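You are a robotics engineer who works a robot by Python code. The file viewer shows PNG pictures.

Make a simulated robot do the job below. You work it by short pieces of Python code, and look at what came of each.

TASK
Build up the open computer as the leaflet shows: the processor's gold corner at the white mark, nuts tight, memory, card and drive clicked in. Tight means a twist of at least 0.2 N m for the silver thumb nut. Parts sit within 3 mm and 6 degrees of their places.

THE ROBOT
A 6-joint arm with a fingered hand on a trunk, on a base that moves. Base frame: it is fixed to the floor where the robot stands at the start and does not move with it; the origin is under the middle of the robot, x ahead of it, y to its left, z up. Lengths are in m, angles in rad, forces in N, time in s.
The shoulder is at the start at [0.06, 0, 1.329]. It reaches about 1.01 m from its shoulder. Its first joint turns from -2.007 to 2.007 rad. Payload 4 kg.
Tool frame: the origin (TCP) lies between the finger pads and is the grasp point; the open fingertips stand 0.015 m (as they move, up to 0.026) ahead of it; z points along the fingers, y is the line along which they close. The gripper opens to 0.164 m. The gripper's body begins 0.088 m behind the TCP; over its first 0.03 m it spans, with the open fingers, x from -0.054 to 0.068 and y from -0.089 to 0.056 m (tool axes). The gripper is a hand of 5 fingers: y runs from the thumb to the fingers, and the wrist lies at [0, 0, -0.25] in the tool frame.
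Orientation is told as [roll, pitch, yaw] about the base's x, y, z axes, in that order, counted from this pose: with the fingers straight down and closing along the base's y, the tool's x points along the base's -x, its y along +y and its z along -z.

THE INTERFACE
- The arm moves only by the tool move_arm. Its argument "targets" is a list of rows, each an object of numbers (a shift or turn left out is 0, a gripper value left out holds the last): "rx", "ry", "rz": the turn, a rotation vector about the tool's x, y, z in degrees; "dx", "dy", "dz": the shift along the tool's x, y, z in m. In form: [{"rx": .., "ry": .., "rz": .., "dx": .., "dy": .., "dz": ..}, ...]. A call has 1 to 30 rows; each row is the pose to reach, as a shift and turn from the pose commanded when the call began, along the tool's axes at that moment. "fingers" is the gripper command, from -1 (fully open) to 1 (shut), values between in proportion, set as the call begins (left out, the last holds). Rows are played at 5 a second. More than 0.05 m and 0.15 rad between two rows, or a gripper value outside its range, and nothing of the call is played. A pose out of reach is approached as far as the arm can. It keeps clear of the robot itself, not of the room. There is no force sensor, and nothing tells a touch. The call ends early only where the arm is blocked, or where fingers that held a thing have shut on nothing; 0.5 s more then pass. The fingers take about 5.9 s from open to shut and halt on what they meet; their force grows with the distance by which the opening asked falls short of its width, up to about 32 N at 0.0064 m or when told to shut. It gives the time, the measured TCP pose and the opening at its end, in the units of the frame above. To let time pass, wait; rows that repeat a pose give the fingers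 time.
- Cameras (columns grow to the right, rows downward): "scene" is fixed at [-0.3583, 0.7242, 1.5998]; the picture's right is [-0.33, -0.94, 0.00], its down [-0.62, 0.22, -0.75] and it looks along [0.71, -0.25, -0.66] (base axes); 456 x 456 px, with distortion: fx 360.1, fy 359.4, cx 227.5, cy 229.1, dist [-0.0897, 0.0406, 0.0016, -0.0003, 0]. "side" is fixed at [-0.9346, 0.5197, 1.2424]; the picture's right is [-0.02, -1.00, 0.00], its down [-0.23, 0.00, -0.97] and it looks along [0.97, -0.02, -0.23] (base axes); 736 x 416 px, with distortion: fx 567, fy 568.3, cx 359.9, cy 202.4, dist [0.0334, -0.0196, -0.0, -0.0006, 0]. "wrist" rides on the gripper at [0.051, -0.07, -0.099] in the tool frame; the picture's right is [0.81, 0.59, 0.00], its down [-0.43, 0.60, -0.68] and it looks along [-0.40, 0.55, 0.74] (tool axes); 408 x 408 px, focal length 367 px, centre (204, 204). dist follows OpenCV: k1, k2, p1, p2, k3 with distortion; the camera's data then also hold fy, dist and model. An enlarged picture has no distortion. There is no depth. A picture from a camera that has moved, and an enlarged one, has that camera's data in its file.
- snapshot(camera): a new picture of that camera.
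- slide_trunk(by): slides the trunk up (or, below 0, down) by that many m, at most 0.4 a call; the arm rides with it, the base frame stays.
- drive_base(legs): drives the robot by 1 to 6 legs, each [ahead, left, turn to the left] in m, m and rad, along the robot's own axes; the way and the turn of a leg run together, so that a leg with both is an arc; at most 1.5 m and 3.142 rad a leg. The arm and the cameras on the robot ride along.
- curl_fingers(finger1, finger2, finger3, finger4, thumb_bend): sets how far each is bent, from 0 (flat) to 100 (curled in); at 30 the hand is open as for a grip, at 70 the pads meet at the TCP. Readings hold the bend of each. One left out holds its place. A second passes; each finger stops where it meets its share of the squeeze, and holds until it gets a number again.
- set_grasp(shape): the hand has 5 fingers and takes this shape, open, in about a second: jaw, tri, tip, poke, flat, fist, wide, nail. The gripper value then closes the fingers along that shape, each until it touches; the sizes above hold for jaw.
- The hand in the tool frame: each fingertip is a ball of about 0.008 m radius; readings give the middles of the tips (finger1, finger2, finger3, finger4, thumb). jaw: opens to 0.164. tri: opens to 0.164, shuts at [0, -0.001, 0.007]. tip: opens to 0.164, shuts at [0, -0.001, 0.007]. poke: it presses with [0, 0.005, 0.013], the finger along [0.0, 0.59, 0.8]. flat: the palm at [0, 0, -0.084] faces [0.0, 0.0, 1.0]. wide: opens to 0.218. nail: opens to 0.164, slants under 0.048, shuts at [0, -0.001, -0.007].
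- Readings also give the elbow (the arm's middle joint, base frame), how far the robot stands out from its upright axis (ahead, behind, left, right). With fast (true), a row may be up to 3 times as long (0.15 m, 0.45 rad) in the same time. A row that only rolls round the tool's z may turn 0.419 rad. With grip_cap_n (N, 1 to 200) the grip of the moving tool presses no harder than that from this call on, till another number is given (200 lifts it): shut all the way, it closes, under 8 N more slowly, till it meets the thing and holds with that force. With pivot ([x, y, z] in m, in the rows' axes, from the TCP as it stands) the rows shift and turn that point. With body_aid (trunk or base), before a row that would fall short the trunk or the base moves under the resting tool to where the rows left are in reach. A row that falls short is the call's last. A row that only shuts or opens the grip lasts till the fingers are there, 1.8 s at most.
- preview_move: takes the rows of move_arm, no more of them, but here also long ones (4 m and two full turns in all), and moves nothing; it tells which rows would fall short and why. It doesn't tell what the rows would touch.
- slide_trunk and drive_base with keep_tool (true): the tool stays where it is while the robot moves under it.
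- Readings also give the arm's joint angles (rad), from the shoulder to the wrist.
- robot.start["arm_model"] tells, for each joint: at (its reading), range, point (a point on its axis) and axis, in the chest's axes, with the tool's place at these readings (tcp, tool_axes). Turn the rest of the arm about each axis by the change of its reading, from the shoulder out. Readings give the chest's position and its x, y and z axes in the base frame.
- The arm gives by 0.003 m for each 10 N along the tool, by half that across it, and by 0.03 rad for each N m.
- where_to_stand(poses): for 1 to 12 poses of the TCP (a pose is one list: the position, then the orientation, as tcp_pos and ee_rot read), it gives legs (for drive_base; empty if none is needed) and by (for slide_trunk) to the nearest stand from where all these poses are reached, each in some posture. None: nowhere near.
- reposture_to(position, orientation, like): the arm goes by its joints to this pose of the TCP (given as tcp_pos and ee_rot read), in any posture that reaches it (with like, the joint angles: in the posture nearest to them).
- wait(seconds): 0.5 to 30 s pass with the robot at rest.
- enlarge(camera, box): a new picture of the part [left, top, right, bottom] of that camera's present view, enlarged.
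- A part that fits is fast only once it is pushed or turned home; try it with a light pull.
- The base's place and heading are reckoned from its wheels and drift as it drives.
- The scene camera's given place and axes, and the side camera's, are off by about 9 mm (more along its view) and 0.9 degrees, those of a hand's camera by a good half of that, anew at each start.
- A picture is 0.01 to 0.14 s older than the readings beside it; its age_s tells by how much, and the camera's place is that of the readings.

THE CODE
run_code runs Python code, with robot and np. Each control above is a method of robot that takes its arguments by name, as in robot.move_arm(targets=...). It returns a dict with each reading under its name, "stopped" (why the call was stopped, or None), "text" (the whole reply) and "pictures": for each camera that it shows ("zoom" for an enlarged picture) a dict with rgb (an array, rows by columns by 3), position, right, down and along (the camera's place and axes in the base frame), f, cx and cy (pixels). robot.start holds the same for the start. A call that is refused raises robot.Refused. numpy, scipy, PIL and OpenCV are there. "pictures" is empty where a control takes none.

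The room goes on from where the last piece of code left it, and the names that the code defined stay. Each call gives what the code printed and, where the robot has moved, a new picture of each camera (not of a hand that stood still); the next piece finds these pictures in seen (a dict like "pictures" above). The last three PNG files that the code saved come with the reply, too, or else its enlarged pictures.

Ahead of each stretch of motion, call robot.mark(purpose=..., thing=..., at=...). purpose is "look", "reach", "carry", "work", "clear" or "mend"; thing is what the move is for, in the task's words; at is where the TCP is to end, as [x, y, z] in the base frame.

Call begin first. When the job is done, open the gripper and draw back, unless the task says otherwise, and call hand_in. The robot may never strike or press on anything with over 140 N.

Request:
begin()

```text
The code runs in /workdir/runs/start0.
clock: 0.0
tcp_pos: [0.4922, -0.121, 1.1123]
ee_rot: [0.001, 0.0, -0.001]
grip_width: 0.1641
shape: jaw
bend: [30.0, 30.0, 30.0, 30.0, 30.0]
fingertips: [[0.0859, -0.0282, 0.0072], [0.0523, 0.0732, 0.0063], [-0.0526, 0.0732, 0.0066], [-0.0843, -0.0281, 0.0065], [0.0, -0.0899, 0.0077]]
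joint angles: [0.274, 0.349, 0.0, 2.091, 0.0, 0.702, -1.845]
elbow: [0.2102, -0.0456, 1.6452]
trunk travel left (down, up): [-0.857, 0.133]
robot x, y, heading: [-0.0021, 0.0025, 0.002]
stands out: [0.589, 0.308, 0.308, 0.308]
chest position: [0.0021, 0.0013, 1.3279]
chest axes: [[1.0, 0.0, -0.0012], [0.0, 1.0, -0.0004], [0.0012, 0.0004, 1.0]]
at 0 s; pictures: scene, wrist, side
```

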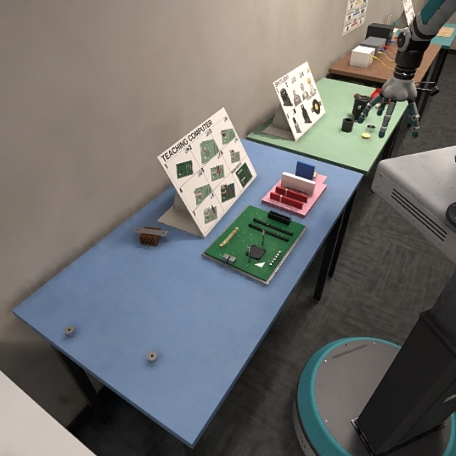

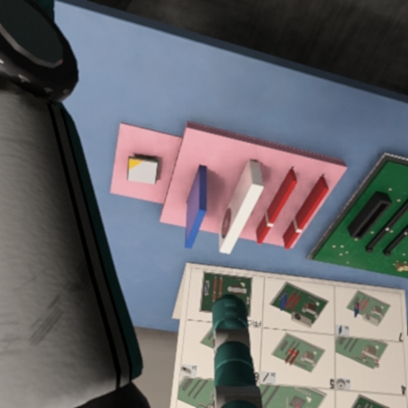

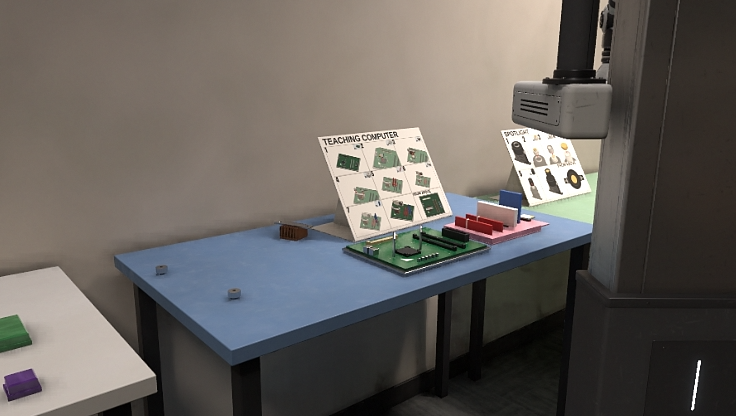

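```python
from PIL import Image
import json
print(robot.start.keys())
print(robot.start["arm_model"])
def enl(cam, box, name=None):
    r = robot.enlarge(camera=cam, box=box)
    p = r["pictures"]["zoom"]
    if name: Image.fromarray(p["rgb"]).save(name)
    return p
p=enl("side",[310,120,460,250],"a.png"); print({k:(v if k!='rgb' else v.shape) for k,v in p.items()})
p=enl("scene",[150,100,270,240],"b.png"); print({k:(v if k!='rgb' else v.shape) for k,v in p.items()})
for c,p in robot.start["pictures"].items(): print(c,{k:(v if k!='rgb' else v.shape) for k,v in p.items()})
```

```text
dict_keys(['stopped', 'text', 'clock', 'tcp_pos', 'ee_rot', 'grip_width', 'shape', 'bend', 'fingertips', 'joint angles', 'elbow', 'trunk travel left (down, up)', 'robot x, y, heading', 'stands out', 'chest position', 'chest axes', 'pictures', 'arm_model'])
{'at': [0.27471, 0.34889, 0.0, 2.0909, -0.00017, 0.7018, -1.84534], 'range': [[-1.95477, 1.95477], [-0.31416, 2.70526], [0.0, 0.0], [0.03491, 2.56563], [-2.86234, 2.86234], [-1.41372, 1.41372], [-3.00197, 3.00197]], 'point': [[0.0585, -0.0005, -0.0996], [0.0584, -0.0006, 0.0004], [0.0931, -0.0104, 0.0999], [0.2093, -0.0433, 0.3188], [0.3184, -0.074, 0.2452], [0.4895, -0.1221, 0.0355], [0.4896, -0.1221, -0.0345]], 'axis': [[0.0012, 0.0004, -1.0], [0.2713, 0.9625, 0.0007], [0.0, 0.0, 0.0], [0.2713, 0.9625, 0.0007], [0.6223, -0.1748, -0.763], [0.2712, 0.9625, 0.0007], [0.0013, 0.0003, -1.0]], 'slides': [False, False, False, False, False, False, False], 'tcp': [0.4898, -0.122, -0.2145], 'tool_axes': [[-1.0, 0.0, -0.0013], [0.0, 1.0, 0.0003], [0.0013, 0.0003, -1.0]]}
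{'position': array([-0.9346,  0.5197,  1.2424]), 'right': array([-0.0186, -0.9998,  0.    ]), 'down': array([-0.2252,  0.0042, -0.9743]), 'along': array([ 0.9741, -0.0181, -0.2253]), 'f': 1820.0, 'cx': 287.3, 'cy': 263.6, 'age_s': 0.025, 'rgb': (416, 736, 3)}
{'position': array([-0.3583,  0.7242,  1.5998]), 'right': array([-0.3333, -0.9428,  0.    ]), 'down': array([-0.6229,  0.2202, -0.7507]), 'along': array([ 0.7077, -0.2502, -0.6607]), 'f': 1152.7, 'cx': 285.0, 'cy': 420.9, 'age_s': 0.044, 'rgb': (456, 456, 3)}
scene {'position': array([-0.3583,  0.7242,  1.5998]), 'right': array([-0.3333, -0.9428,  0.    ]), 'down': array([-0.6229,  0.2202, -0.7507]), 'along': array([ 0.7077, -0.2502, -0.6607]), 'f': 360.1, 'cx': 227.5, 'cy': 229.1, 'fy': 359.4, 'dist': array([-0.0897,  0.0406,  0.0016, -0.0003,  0.    ]), 'model': 'radial', 'age_s': 0.044, 'rgb': (456, 456, 3)}
wrist {'position': array([ 0.4422, -0.191 ,  1.2098]), 'right': array([-8.091e-01,  5.877e-01,  5.000e-04]), 'down': array([0.4326, 0.595 , 0.6774]), 'along': array([ 0.3978,  0.5483, -0.7356]), 'f': 367.4, 'cx': 204.0, 'cy': 204.0, 'age_s': 0.053, 'rgb': (408, 408, 3)}
side {'position': array([-0.9346,  0.5197,  1.2424]), 'right': array([-0.0186, -0.9998,  0.    ]), 'down': array([-0.2252,  0.0042, -0.9743]), 'along': array([ 0.9741, -0.0181, -0.2253]), 'f': 567.0, 'cx': 359.9, 'cy': 202.4, 'fy': 568.3, 'dist': array([ 0.0334, -0.0196, -0.    , -0.0006,  0.    ]), 'model': 'radial', 'age_s': 0.025, 'rgb': (416, 736, 3)}
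at 0 s; pictures: a.png, b.png
```

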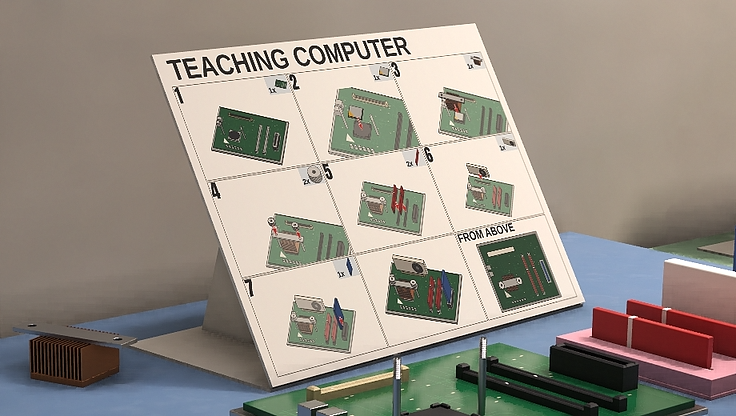

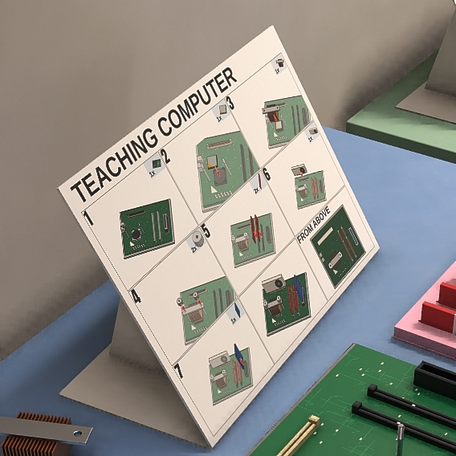

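```python
p=enl("side",[360,135,440,180],"a.png")
p=enl("side",[340,168,440,213],"b.png")
p=enl("side",[350,190,455,238],"c.png")
```

```text
at 0 s; pictures: a.png, b.png, c.png
```

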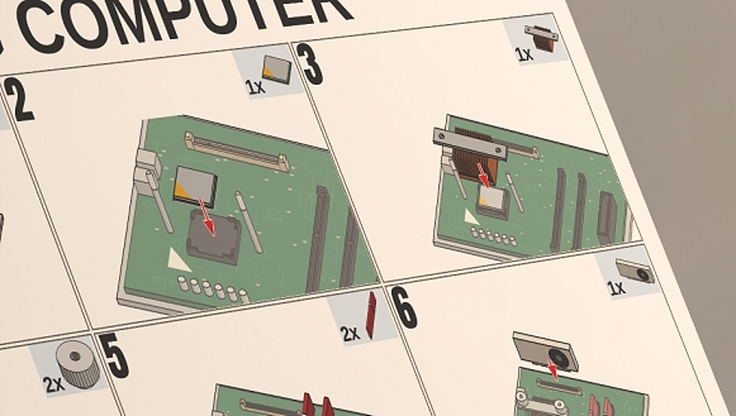

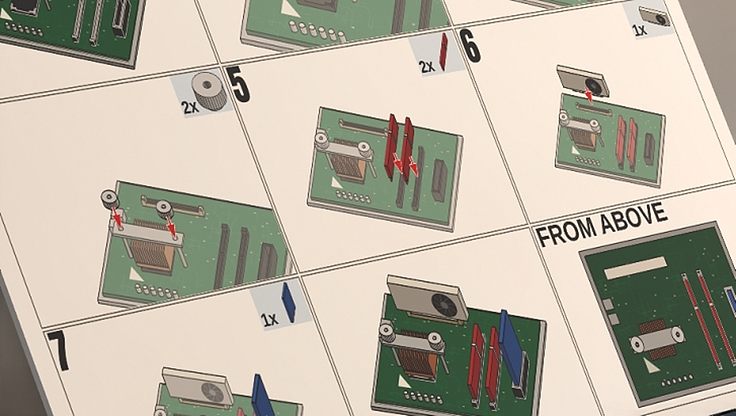

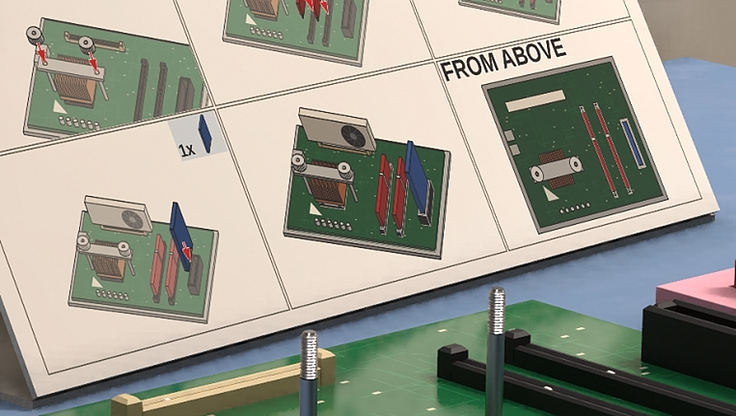

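```python
p=enl("scene",[198,195,310,295],"a.png")
p=enl("side",[340,215,490,285],"b.png")
p=enl("scene",[255,150,335,225],"c.png")
```

```text
at 0 s; pictures: a.png, b.png, c.png
```

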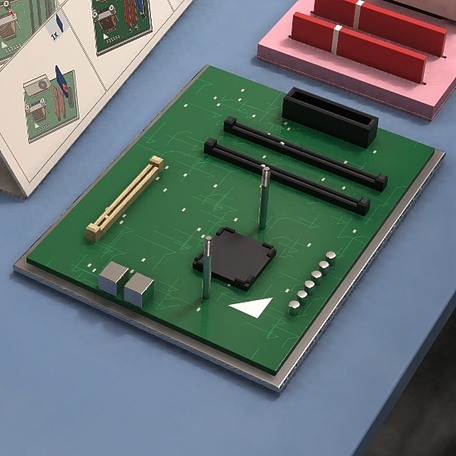

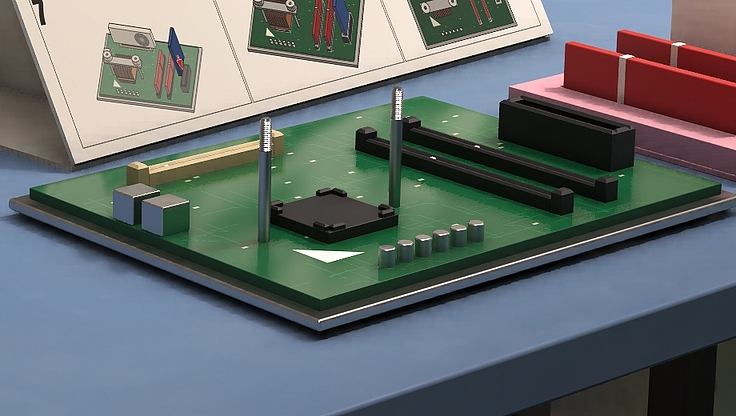

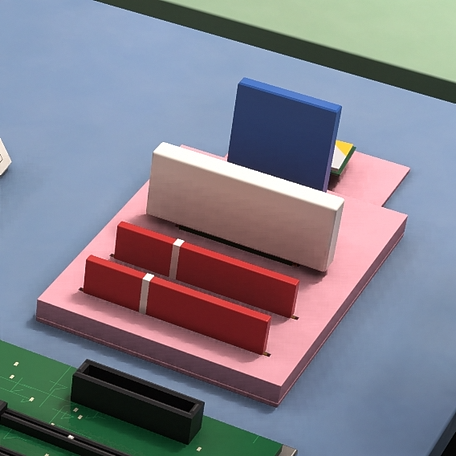

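```python
p=enl("wrist",[100,110,220,230],"a.png")
p=enl("wrist",[180,120,350,290],"b.png")
p=enl("side",[435,180,555,250],"c.png")
```

```text
at 0 s; pictures: a.png, b.png, c.png
```

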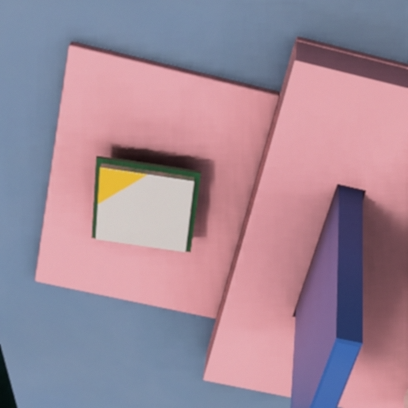

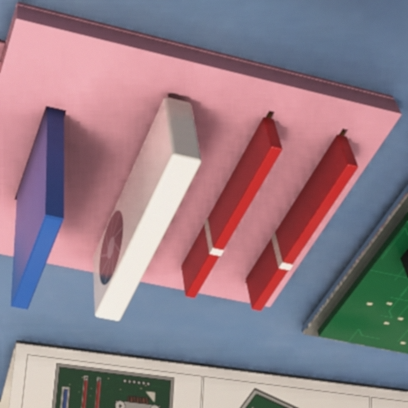

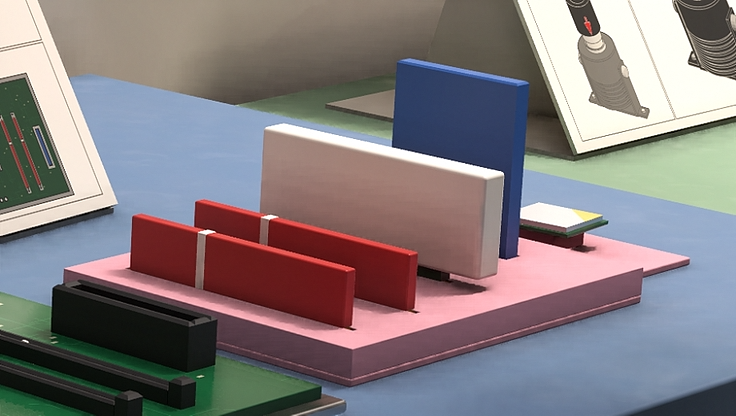

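```python
p=enl("scene",[125,212,180,262],"a.png")
p=enl("side",[265,210,325,250],"b.png")
p=enl("side",[145,255,255,310],"c.png")
```

```text
at 0 s; pictures: a.png, b.png, c.png
```

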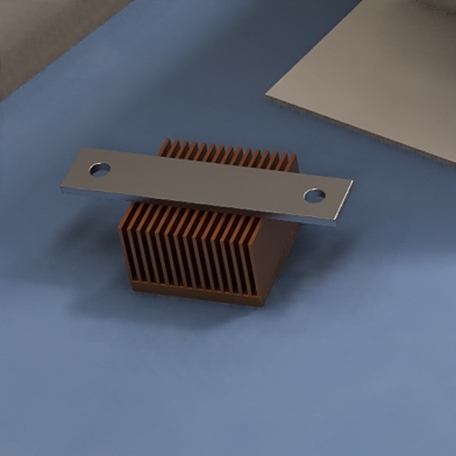

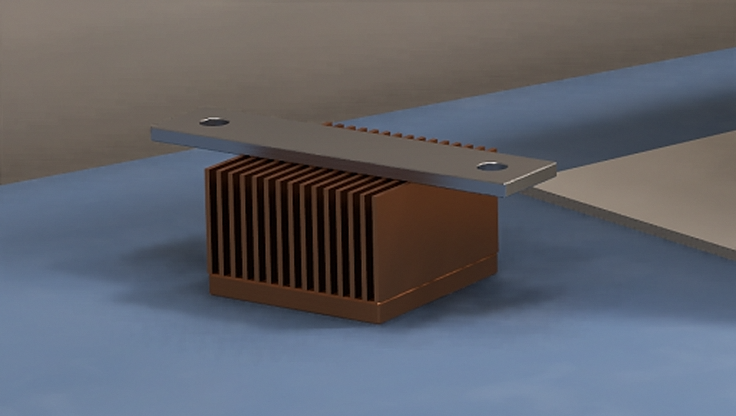

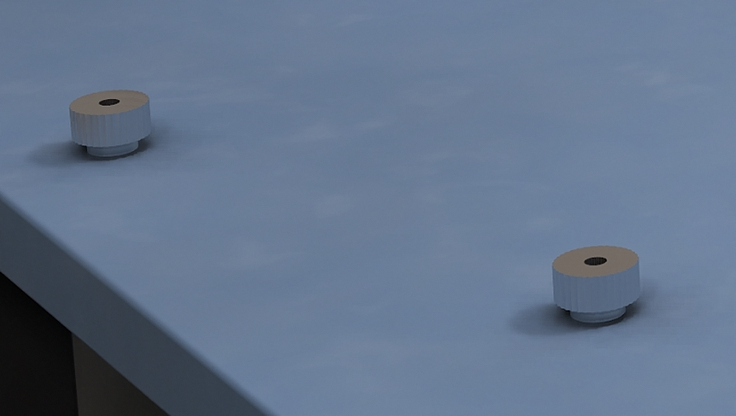

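```python
import cv2
from PIL import ImageDraw
from scipy.spatial.transform import Rotation as Rot
from scipy.optimize import least_squares
PIC={}
def zoom(key,cam,cx,cy,k=6):
    W,H={'scene':(456,456),'side':(736,416),'wrist':(408,408)}[cam]
    w,h=W/k,H/k
    l=int(round(min(max(cx-w/2,0),W-w))); t=int(round(min(max(cy-h/2,0),H-h)))
    p=robot.enlarge(camera=cam,box=[l,t,min(W,l+int(round(w))),min(H,t+int(round(h)))])["pictures"]["zoom"]
    p['cam']=cam; PIC[key]=p
    return p
def show(key,name,s=2,box=None,step=50,pts=None,gain=1.0):
    p=PIC[key] if isinstance(key,str) else key
    a=p['rgb']
    if gain!=1.0: a=(255*(a/255.)**(1/gain)).astype(np.uint8)
    if box is None: box=[0,0,a.shape[1],a.shape[0]]
    l,t,r,b=[int(v) for v in box]
    im=Image.fromarray(a).crop((l,t,r,b)).resize((int((r-l)*s),int((b-t)*s)),Image.BICUBIC)
    d=ImageDraw.Draw(im,'RGBA')
    if step:
        for x in range((l//step+1)*step,r,step):
            X=(x+.5-l)*s; d.line([(X,0),(X,im.size[1])],fill=(255,255,0,60)); d.text((X+2,2),str(x),fill=(255,255,0,255))
        for y in range((t//step+1)*step,b,step):
            Y=(y+.5-t)*s; d.line([(0,Y),(im.size[0],Y)],fill=(255,255,0,60)); d.text((2,Y+2),str(y),fill=(255,255,0,255))
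    if pts is not None:
        for (x,y) in pts:
            X=(x+.5-l)*s;Y=(y+.5-t)*s
            d.line([(X-5,Y),(X+5,Y)],fill=(255,0,255,255)); d.line([(X,Y-5),(X,Y+5)],fill=(255,0,255,255))
    im.save(name); return im
zoom('sc_b1','scene',238,255); zoom('sc_b2','scene',272,232); zoom('sc_t','scene',295,186)
show('sc_b1','a.png'); show('sc_b2','b.png'); show('sc_t','c.png')
for k in PIC: print(k,PIC[k]['f'],PIC[k]['cx'],PIC[k]['cy'])
```

```text
sc_b1 2149.5 164.7 72.2
sc_b2 2144.7 -38.5 210.9
sc_t 2123.5 -174.2 485.8
at 0 s; pictures: a.png, b.png, c.png
```

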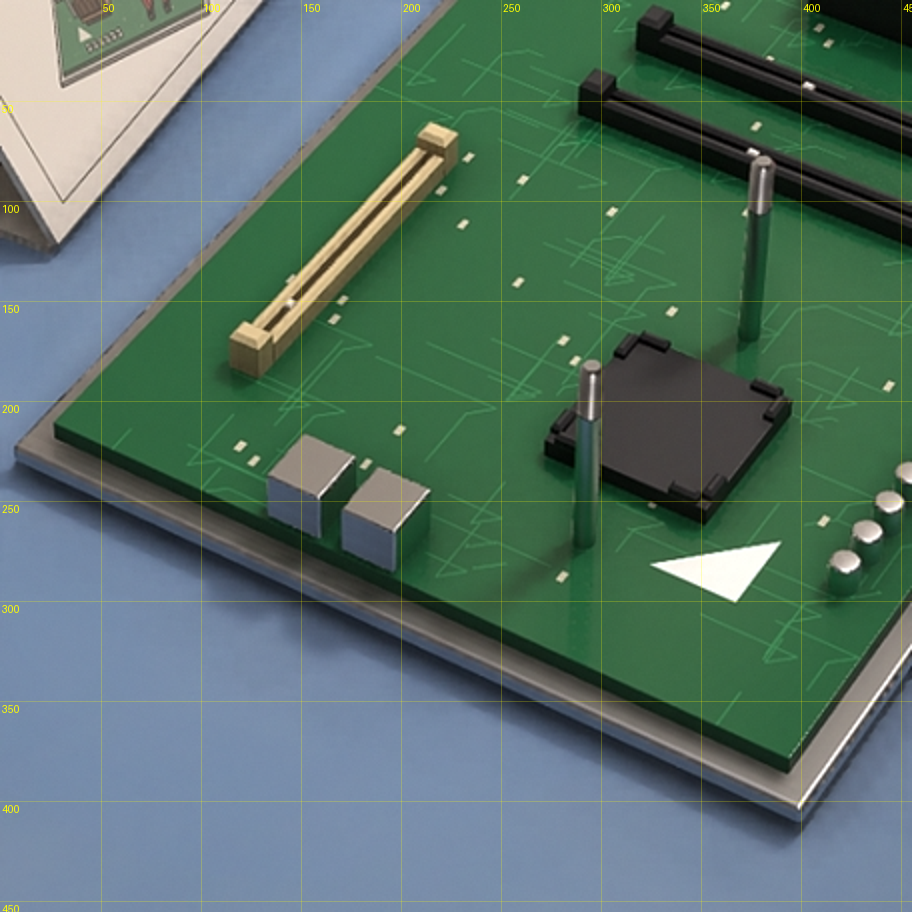

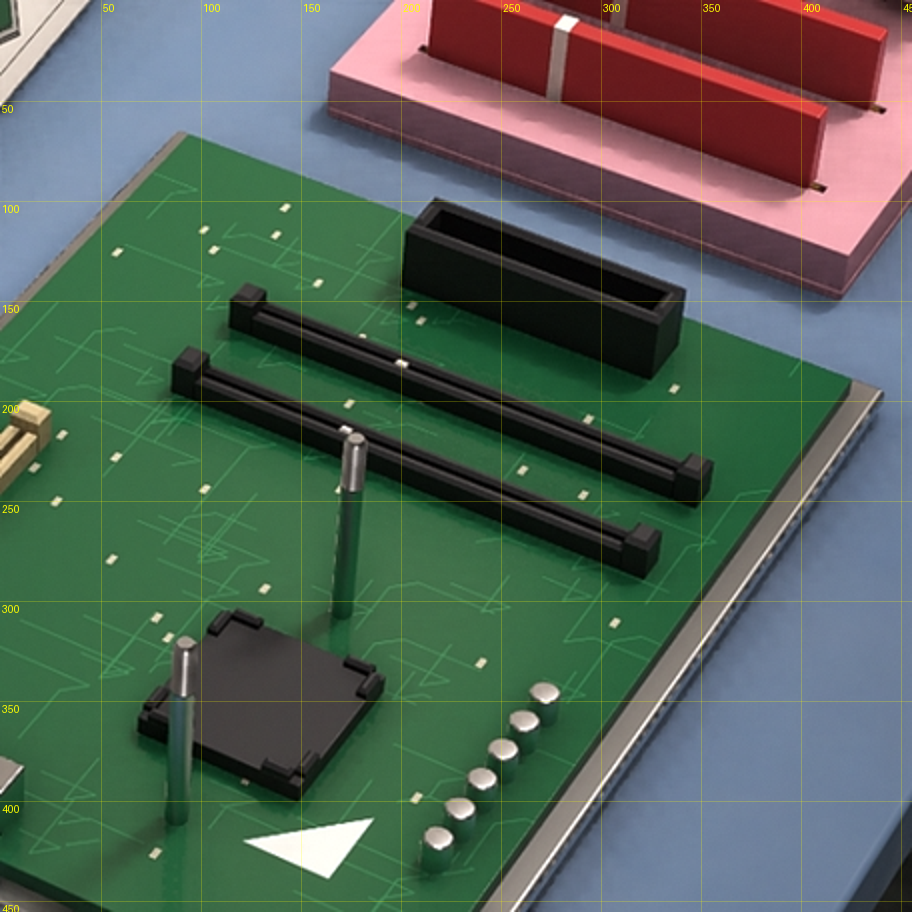

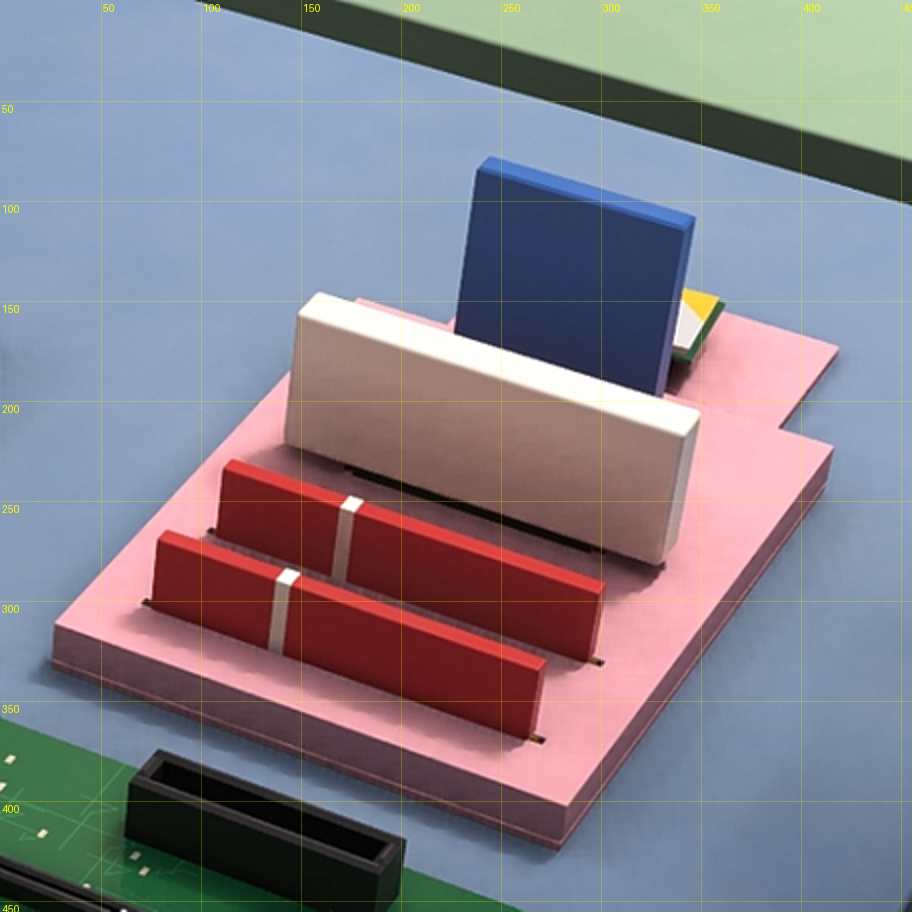

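```python
zoom('sd_b1','side',400,250); zoom('sd_b2','side',440,245); zoom('sd_t','side',495,217)
show('sd_b1','a.png'); show('sd_b2','b.png'); show('sd_t','c.png')
for k in PIC: print(k,PIC[k]['f'],PIC[k]['cx'],PIC[k]['cy'])
```

```text
sc_b1 2149.5 164.7 72.2
sc_b2 2144.7 -38.5 210.9
sc_t 2123.5 -174.2 485.8
sd_b1 3395.1 124.9 -73.4
sd_b2 3397.4 -114.3 -43.6
sd_t 3408.9 -445.3 123.3
at 0 s; pictures: a.png, b.png, c.png
```

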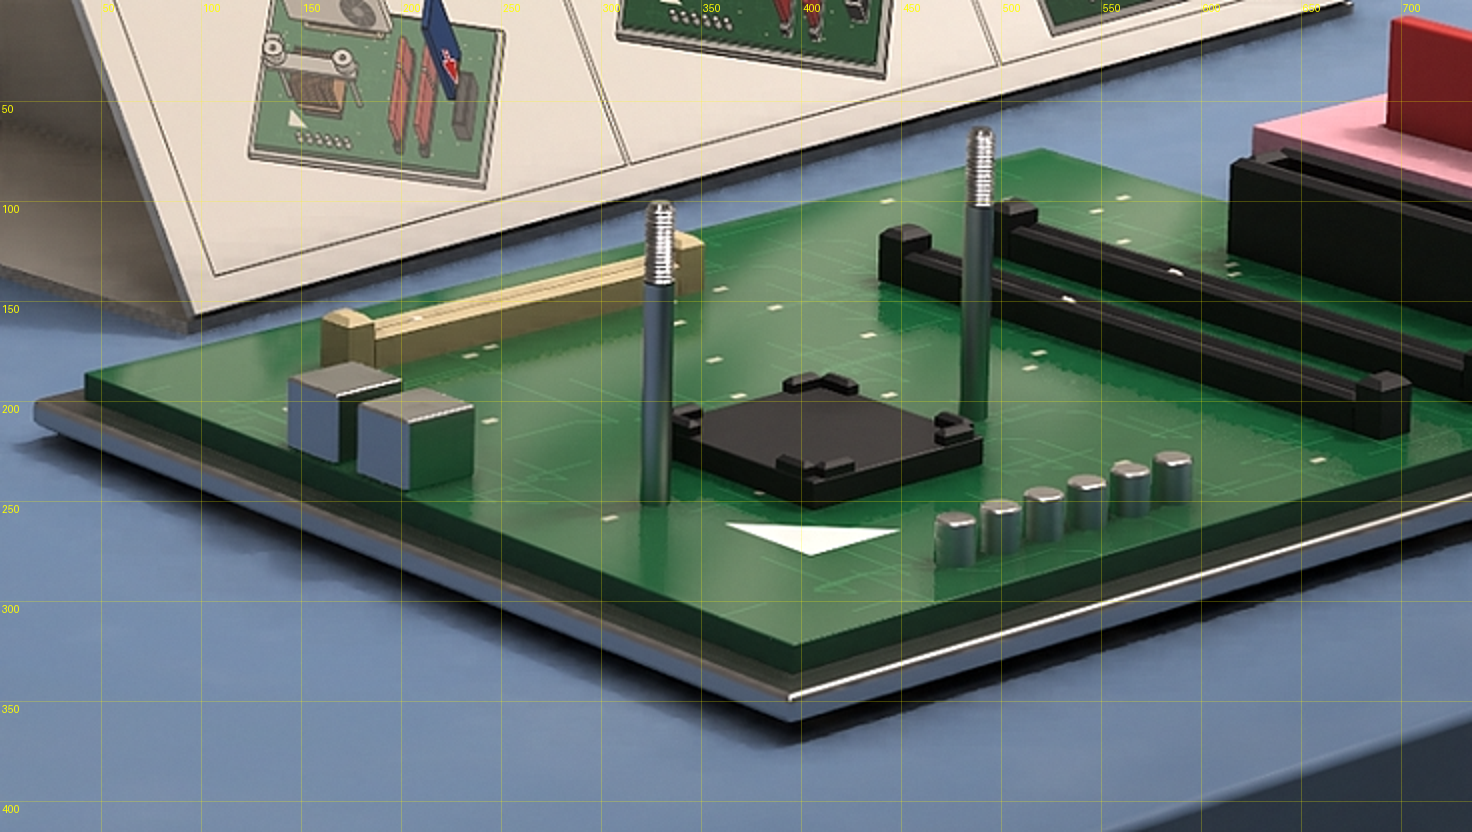

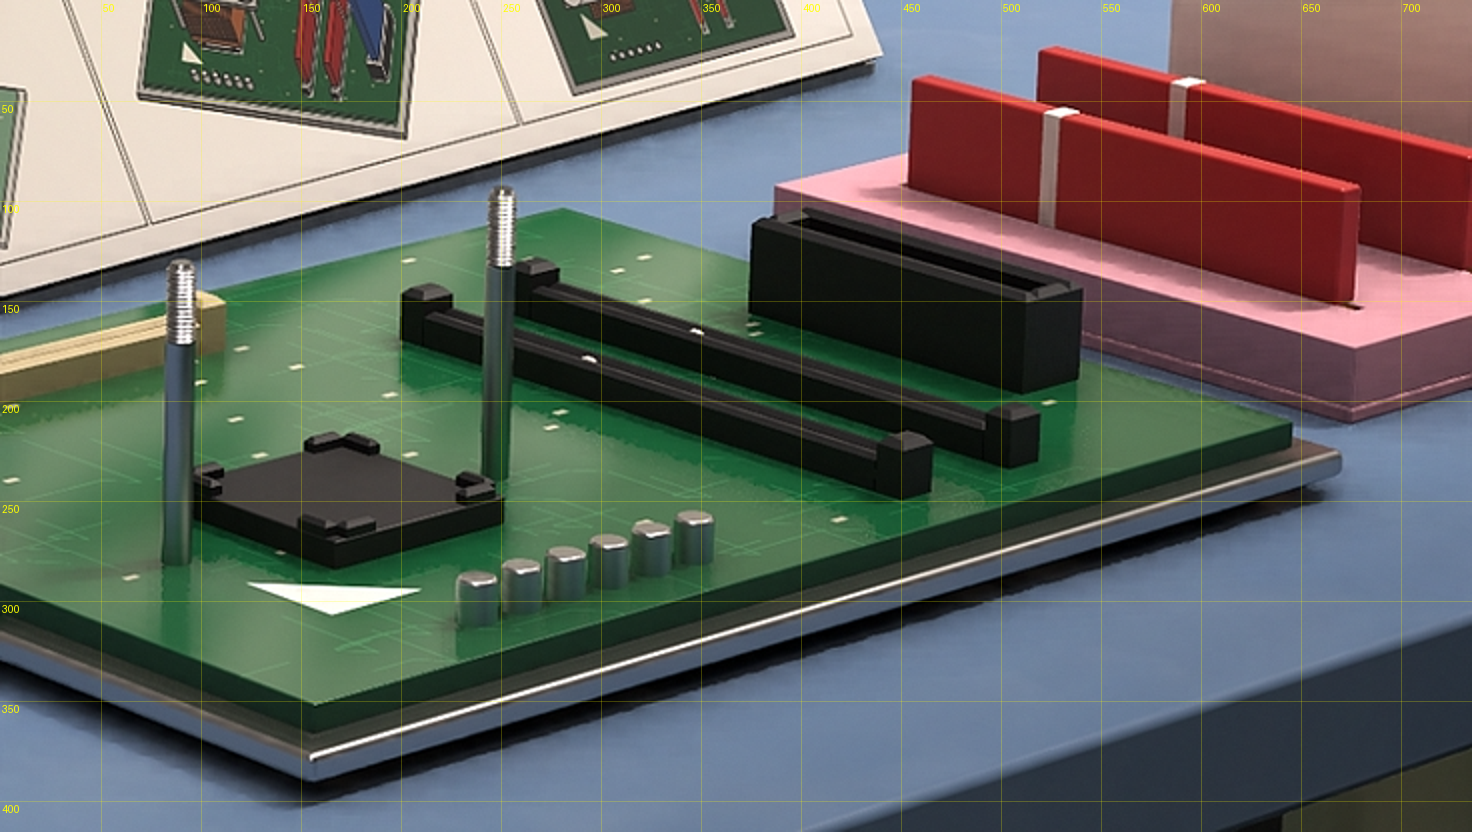

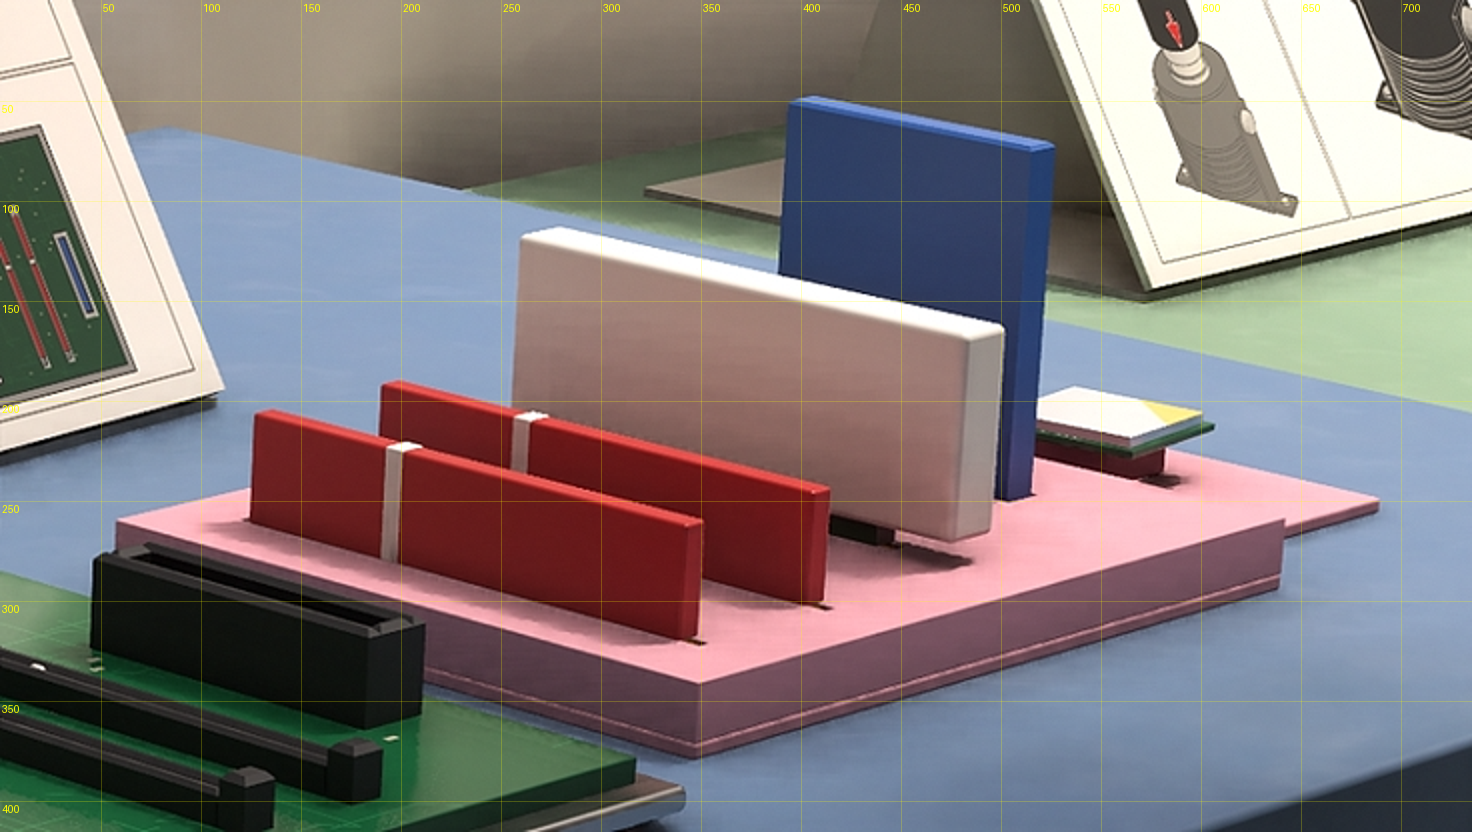

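```python
zoom('w0_a','wrist',170,185,3); zoom('w0_b','wrist',280,200,3); zoom('w0_c','wrist',350,210,3)
show('w0_a','a.png',2.5); show('w0_b','b.png',2.5); show('w0_c','c.png',2.5,gain=1.4)
for k in ['w0_a','w0_b','w0_c']: print(k,{a:b for a,b in PIC[k].items() if a!='rgb'})
r=robot.snapshot(camera='wrist'); print(r['text']); print(r.keys())
```

```text
w0_a {'position': array([ 0.4422, -0.191 ,  1.2098]), 'right': array([-8.091e-01,  5.877e-01,  5.000e-04]), 'down': array([0.4326, 0.595 , 0.6774]), 'along': array([ 0.3978,  0.5483, -0.7356]), 'f': 1102.2, 'cx': 306.0, 'cy': 261.0, 'age_s': 0.053, 'cam': 'wrist'}
w0_b {'position': array([ 0.4422, -0.191 ,  1.2098]), 'right': array([-8.091e-01,  5.877e-01,  5.000e-04]), 'down': array([0.4326, 0.595 , 0.6774]), 'along': array([ 0.3978,  0.5483, -0.7356]), 'f': 1102.2, 'cx': -24.0, 'cy': 216.0, 'age_s': 0.053, 'cam': 'wrist'}
w0_c {'position': array([ 0.4422, -0.191 ,  1.2098]), 'right': array([-8.091e-01,  5.877e-01,  5.000e-04]), 'down': array([0.4326, 0.595 , 0.6774]), 'along': array([ 0.3978,  0.5483, -0.7356]), 'f': 1102.2, 'cx': -204.0, 'cy': 186.0, 'age_s': 0.053, 'cam': 'wrist'}
taken
dict_keys(['stopped', 'text', 'taken', 'pictures'])
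at 0 s; pictures: a.png, b.png, c.png
```

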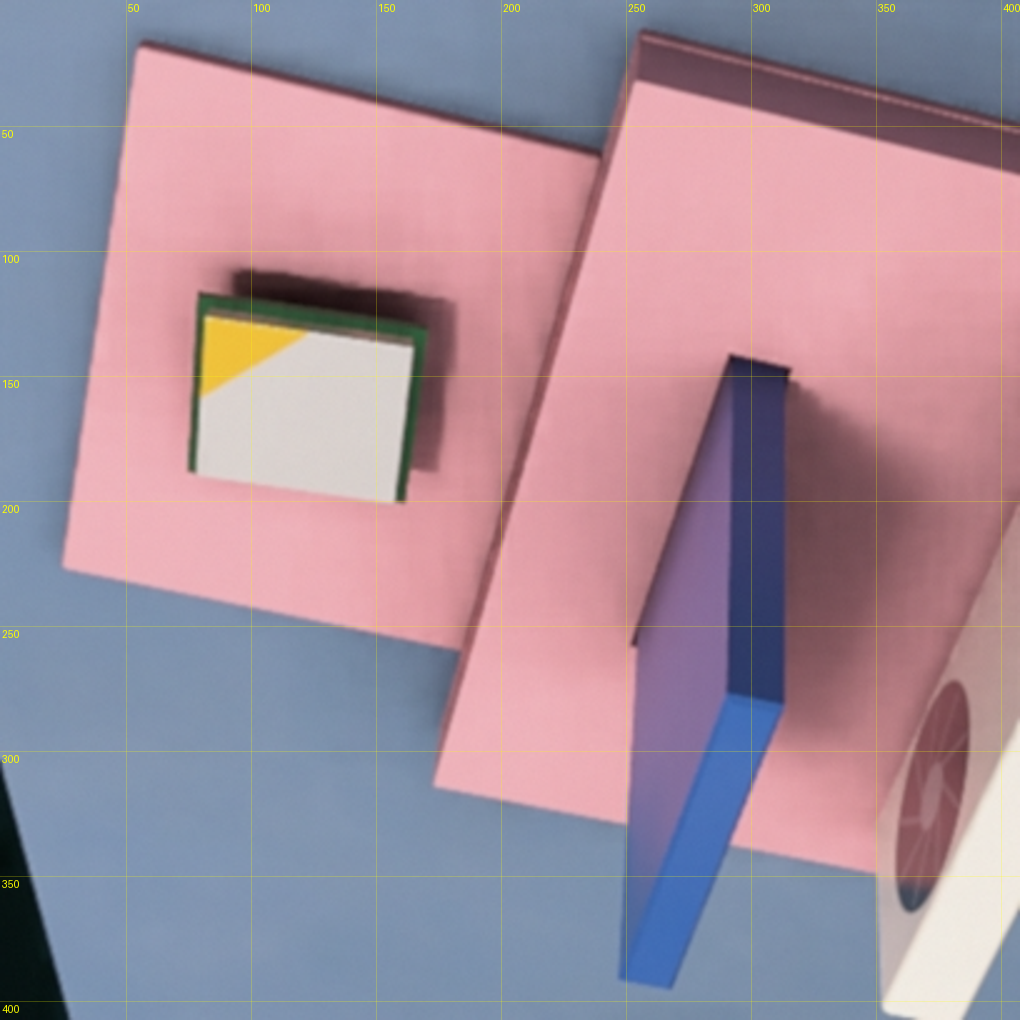

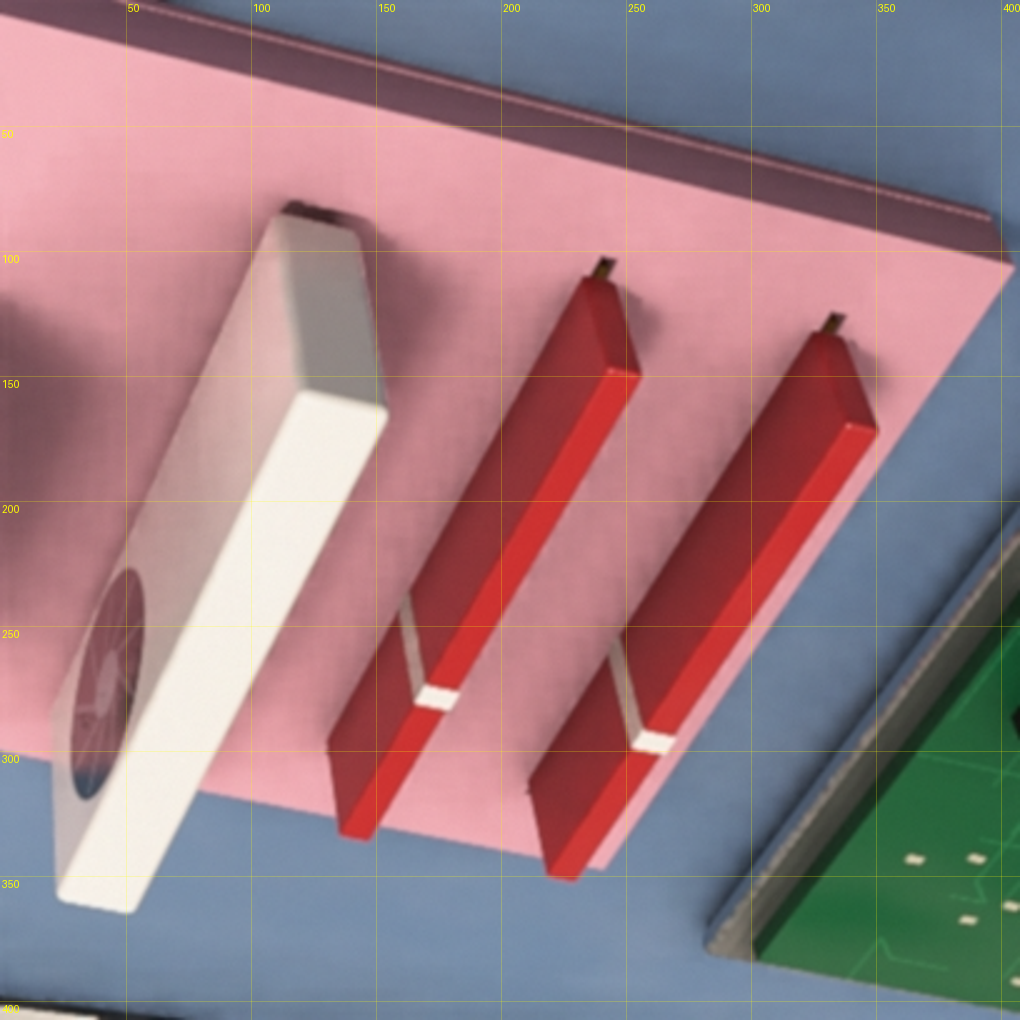

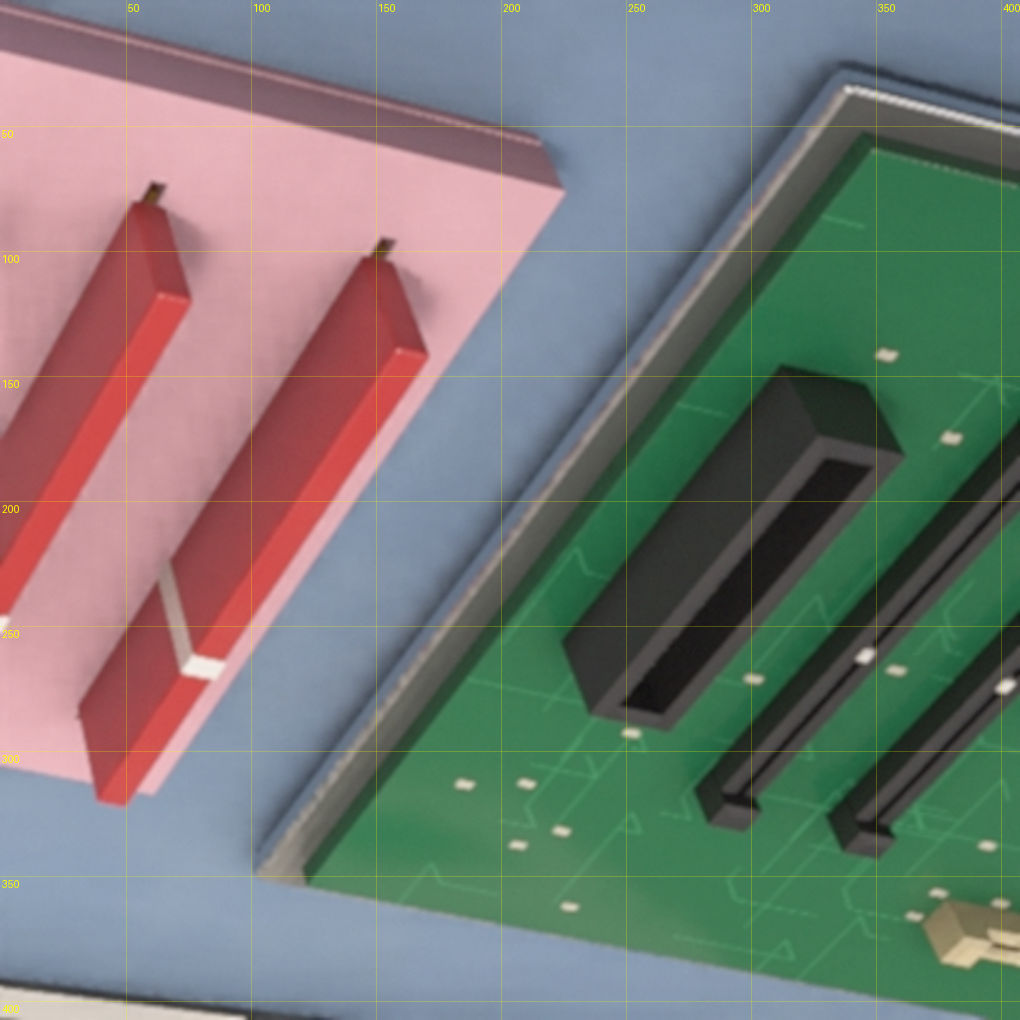

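```python
OBS=[]  # (pic key, point name, u, v, sigma_px)
def add(key,s,d,sig=1.0,off=(0,0)):
    for n,(x,y) in d.items():
        OBS[:]=[o for o in OBS if not(o[0]==key and o[1]==n)]
        OBS.append((key,n,x/s+off[0],y/s+off[1],sig))
add('sc_b1',2,dict(BA=(55,423),BB=(790,759),T1=(650,564),T2=(781,542),T3=(736,602),P1=(592,367),P2=(764,162),KC=(290,302),K1=(752,152),K2=(808,86),d1=(562,577),d2=(400,430)))
add('sd_b1',2,dict(BA=(86,374),BB=(795,646),BC=(1042,148),T1=(724,523),T2=(901,530),T3=(811,555),P1=(660,203),P2=(981,130),KC=(417,318),K1=(1068,299),K2=(1175,272),d1=(610,518),d2=(490,421)))
add('sd_b2',2,dict(BD=(1292,423),R1s=(1061,112),R2s=(1188,82)))
add('sd_t',2,dict(tA=(700,683),tB=(117,521),tC=(1286,519),tE=(1379,501),C0=(1203,413),C1=(1131,438),C3=(1075,387),D0=(790,101),D1=(815,96),D2=(1055,146),D3=(1033,151)))
add('sc_t',2,dict(tA=(567,806),tB=(55,624),tC=(833,447),tD=(357,298),tE=(838,347),C0=(719,297),C1=(688,349),D0=(478,168),D1=(489,156),D2=(695,216),D3=(685,229),R1s=(288,576),R2s=(351,503)))
add('sc_b2',2,dict(BC=(188,133),BD=(851,380)))
add('w0_a',2.5,dict(tE=(139,48),tC=(636,80),tD=(433,786),C0=(206,316),C1=(414,346),C2=(396,502),C3=(196,474),D2=(728,693),D3=(783,705),D0=(671,989),D1=(618,979)))
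add('w0_b',2.5,dict(tA=(1014,265),tB=(605,869),R1s=(653,742),R2s=(437,698)))
add('w0_c',2.5,dict(BD=(872,150),BC=(307,884),K2=(865,656),K1=(1005,686)))
CAL={c:np.zeros(6) for c in ['scene','side','wrist']}
VIEW={}  # per wrist view corrections
def camRT(p,cal=None,view=None):
    cal=CAL if cal is None else cal
    view=VIEW if view is None else view
    if 'R0' not in p:
        R=np.array([p['right'],p['down'],p['along']]).T
        U,_,Vt=np.linalg.svd(R); p['R0']=U@Vt
    R=p['R0']; c=cal[p['cam']]
    t=np.array(p['position'])+R@c[3:]; R=R@cv2.Rodrigues(c[:3])[0]
    v=view.get(p.get('view'))
    if v is not None:
        t=t+v[3:]; R=cv2.Rodrigues(v[:3])[0]@R
    return R,t
def proj(p,X,cal=None,view=None):
    p=PIC[p] if isinstance(p,str) else p
    R,t=camRT(p,cal,view); q=(np.asarray(X)-t)@R
    return np.stack([p['f']*q[...,0]/q[...,2]+p['cx'],p['f']*q[...,1]/q[...,2]+p['cy']],-1)
def ray(p,u,v):
    p=PIC[p] if isinstance(p,str) else p
    R,t=camRT(p); d=R@np.array([(u-p['cx'])/p['f'],(v-p['cy'])/p['f'],1]); return t,d/np.linalg.norm(d)
def onz(p,u,v,z):
    t,d=ray(p,u,v); return t+d*(z-t[2])/d[2]
def tri(obs):
    A=np.zeros((3,3));b=np.zeros(3)
    for k,u,v in obs:
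        t,d=ray(k,u,v); M=np.eye(3)-np.outer(d,d); A+=M;b+=M@t
    return np.linalg.solve(A+1e-9*np.eye(3),b)
np.set_printoptions(precision=4,suppress=True,linewidth=160)
names=sorted({o[1] for o in OBS})
for n in names:
    ob=[(o[0],o[2],o[3]) for o in OBS if o[1]==n]
    if len(ob)>1: print(n,len(ob),tri(ob))
zoom('sc_h0','scene',392,105,5); show('sc_h0','a.png',2,gain=1.3)
```

```text
BA 2 [0.3946 0.5303 0.8251]
BB 2 [0.2307 0.4002 0.8244]
BC 3 [0.5784 0.309  0.8199]
BD 3 [0.4123 0.1788 0.8197]
C0 3 [ 0.6797 -0.0246  0.8246]
C1 3 [0.6553 0.0011 0.8246]
C3 2 [ 0.7059 -0.0006  0.8257]
D0 3 [0.6624 0.0867 0.9065]
D1 3 [0.6681 0.0795 0.9064]
D2 3 [0.614  0.0371 0.9062]
D3 3 [0.6085 0.0439 0.9062]
K1 3 [0.4331 0.323  0.8274]
K2 3 [0.4534 0.2973 0.8273]
KC 2 [0.4101 0.4618 0.8319]
P1 2 [0.3123 0.4195 0.8845]
P2 2 [0.3667 0.351  0.8837]
R1s 3 [0.5561 0.1989 0.8488]
R2s 3 [0.5836 0.164  0.8488]
T1 2 [0.299  0.4072 0.8248]
T2 2 [0.2954 0.3737 0.8244]
T3 2 [0.2805 0.3923 0.8247]
d1 2 [0.3023 0.429  0.8248]
d2 2 [0.3632 0.4488 0.8248]
tA 3 [0.4592 0.154  0.8218]
tB 3 [0.5905 0.2579 0.8219]
tC 3 [ 0.5934 -0.0166  0.8213]
tD 2 [0.7259 0.088  0.8204]
tE 3 [ 0.6617 -0.063   0.8072]
at 0 s; pictures: a.png
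```

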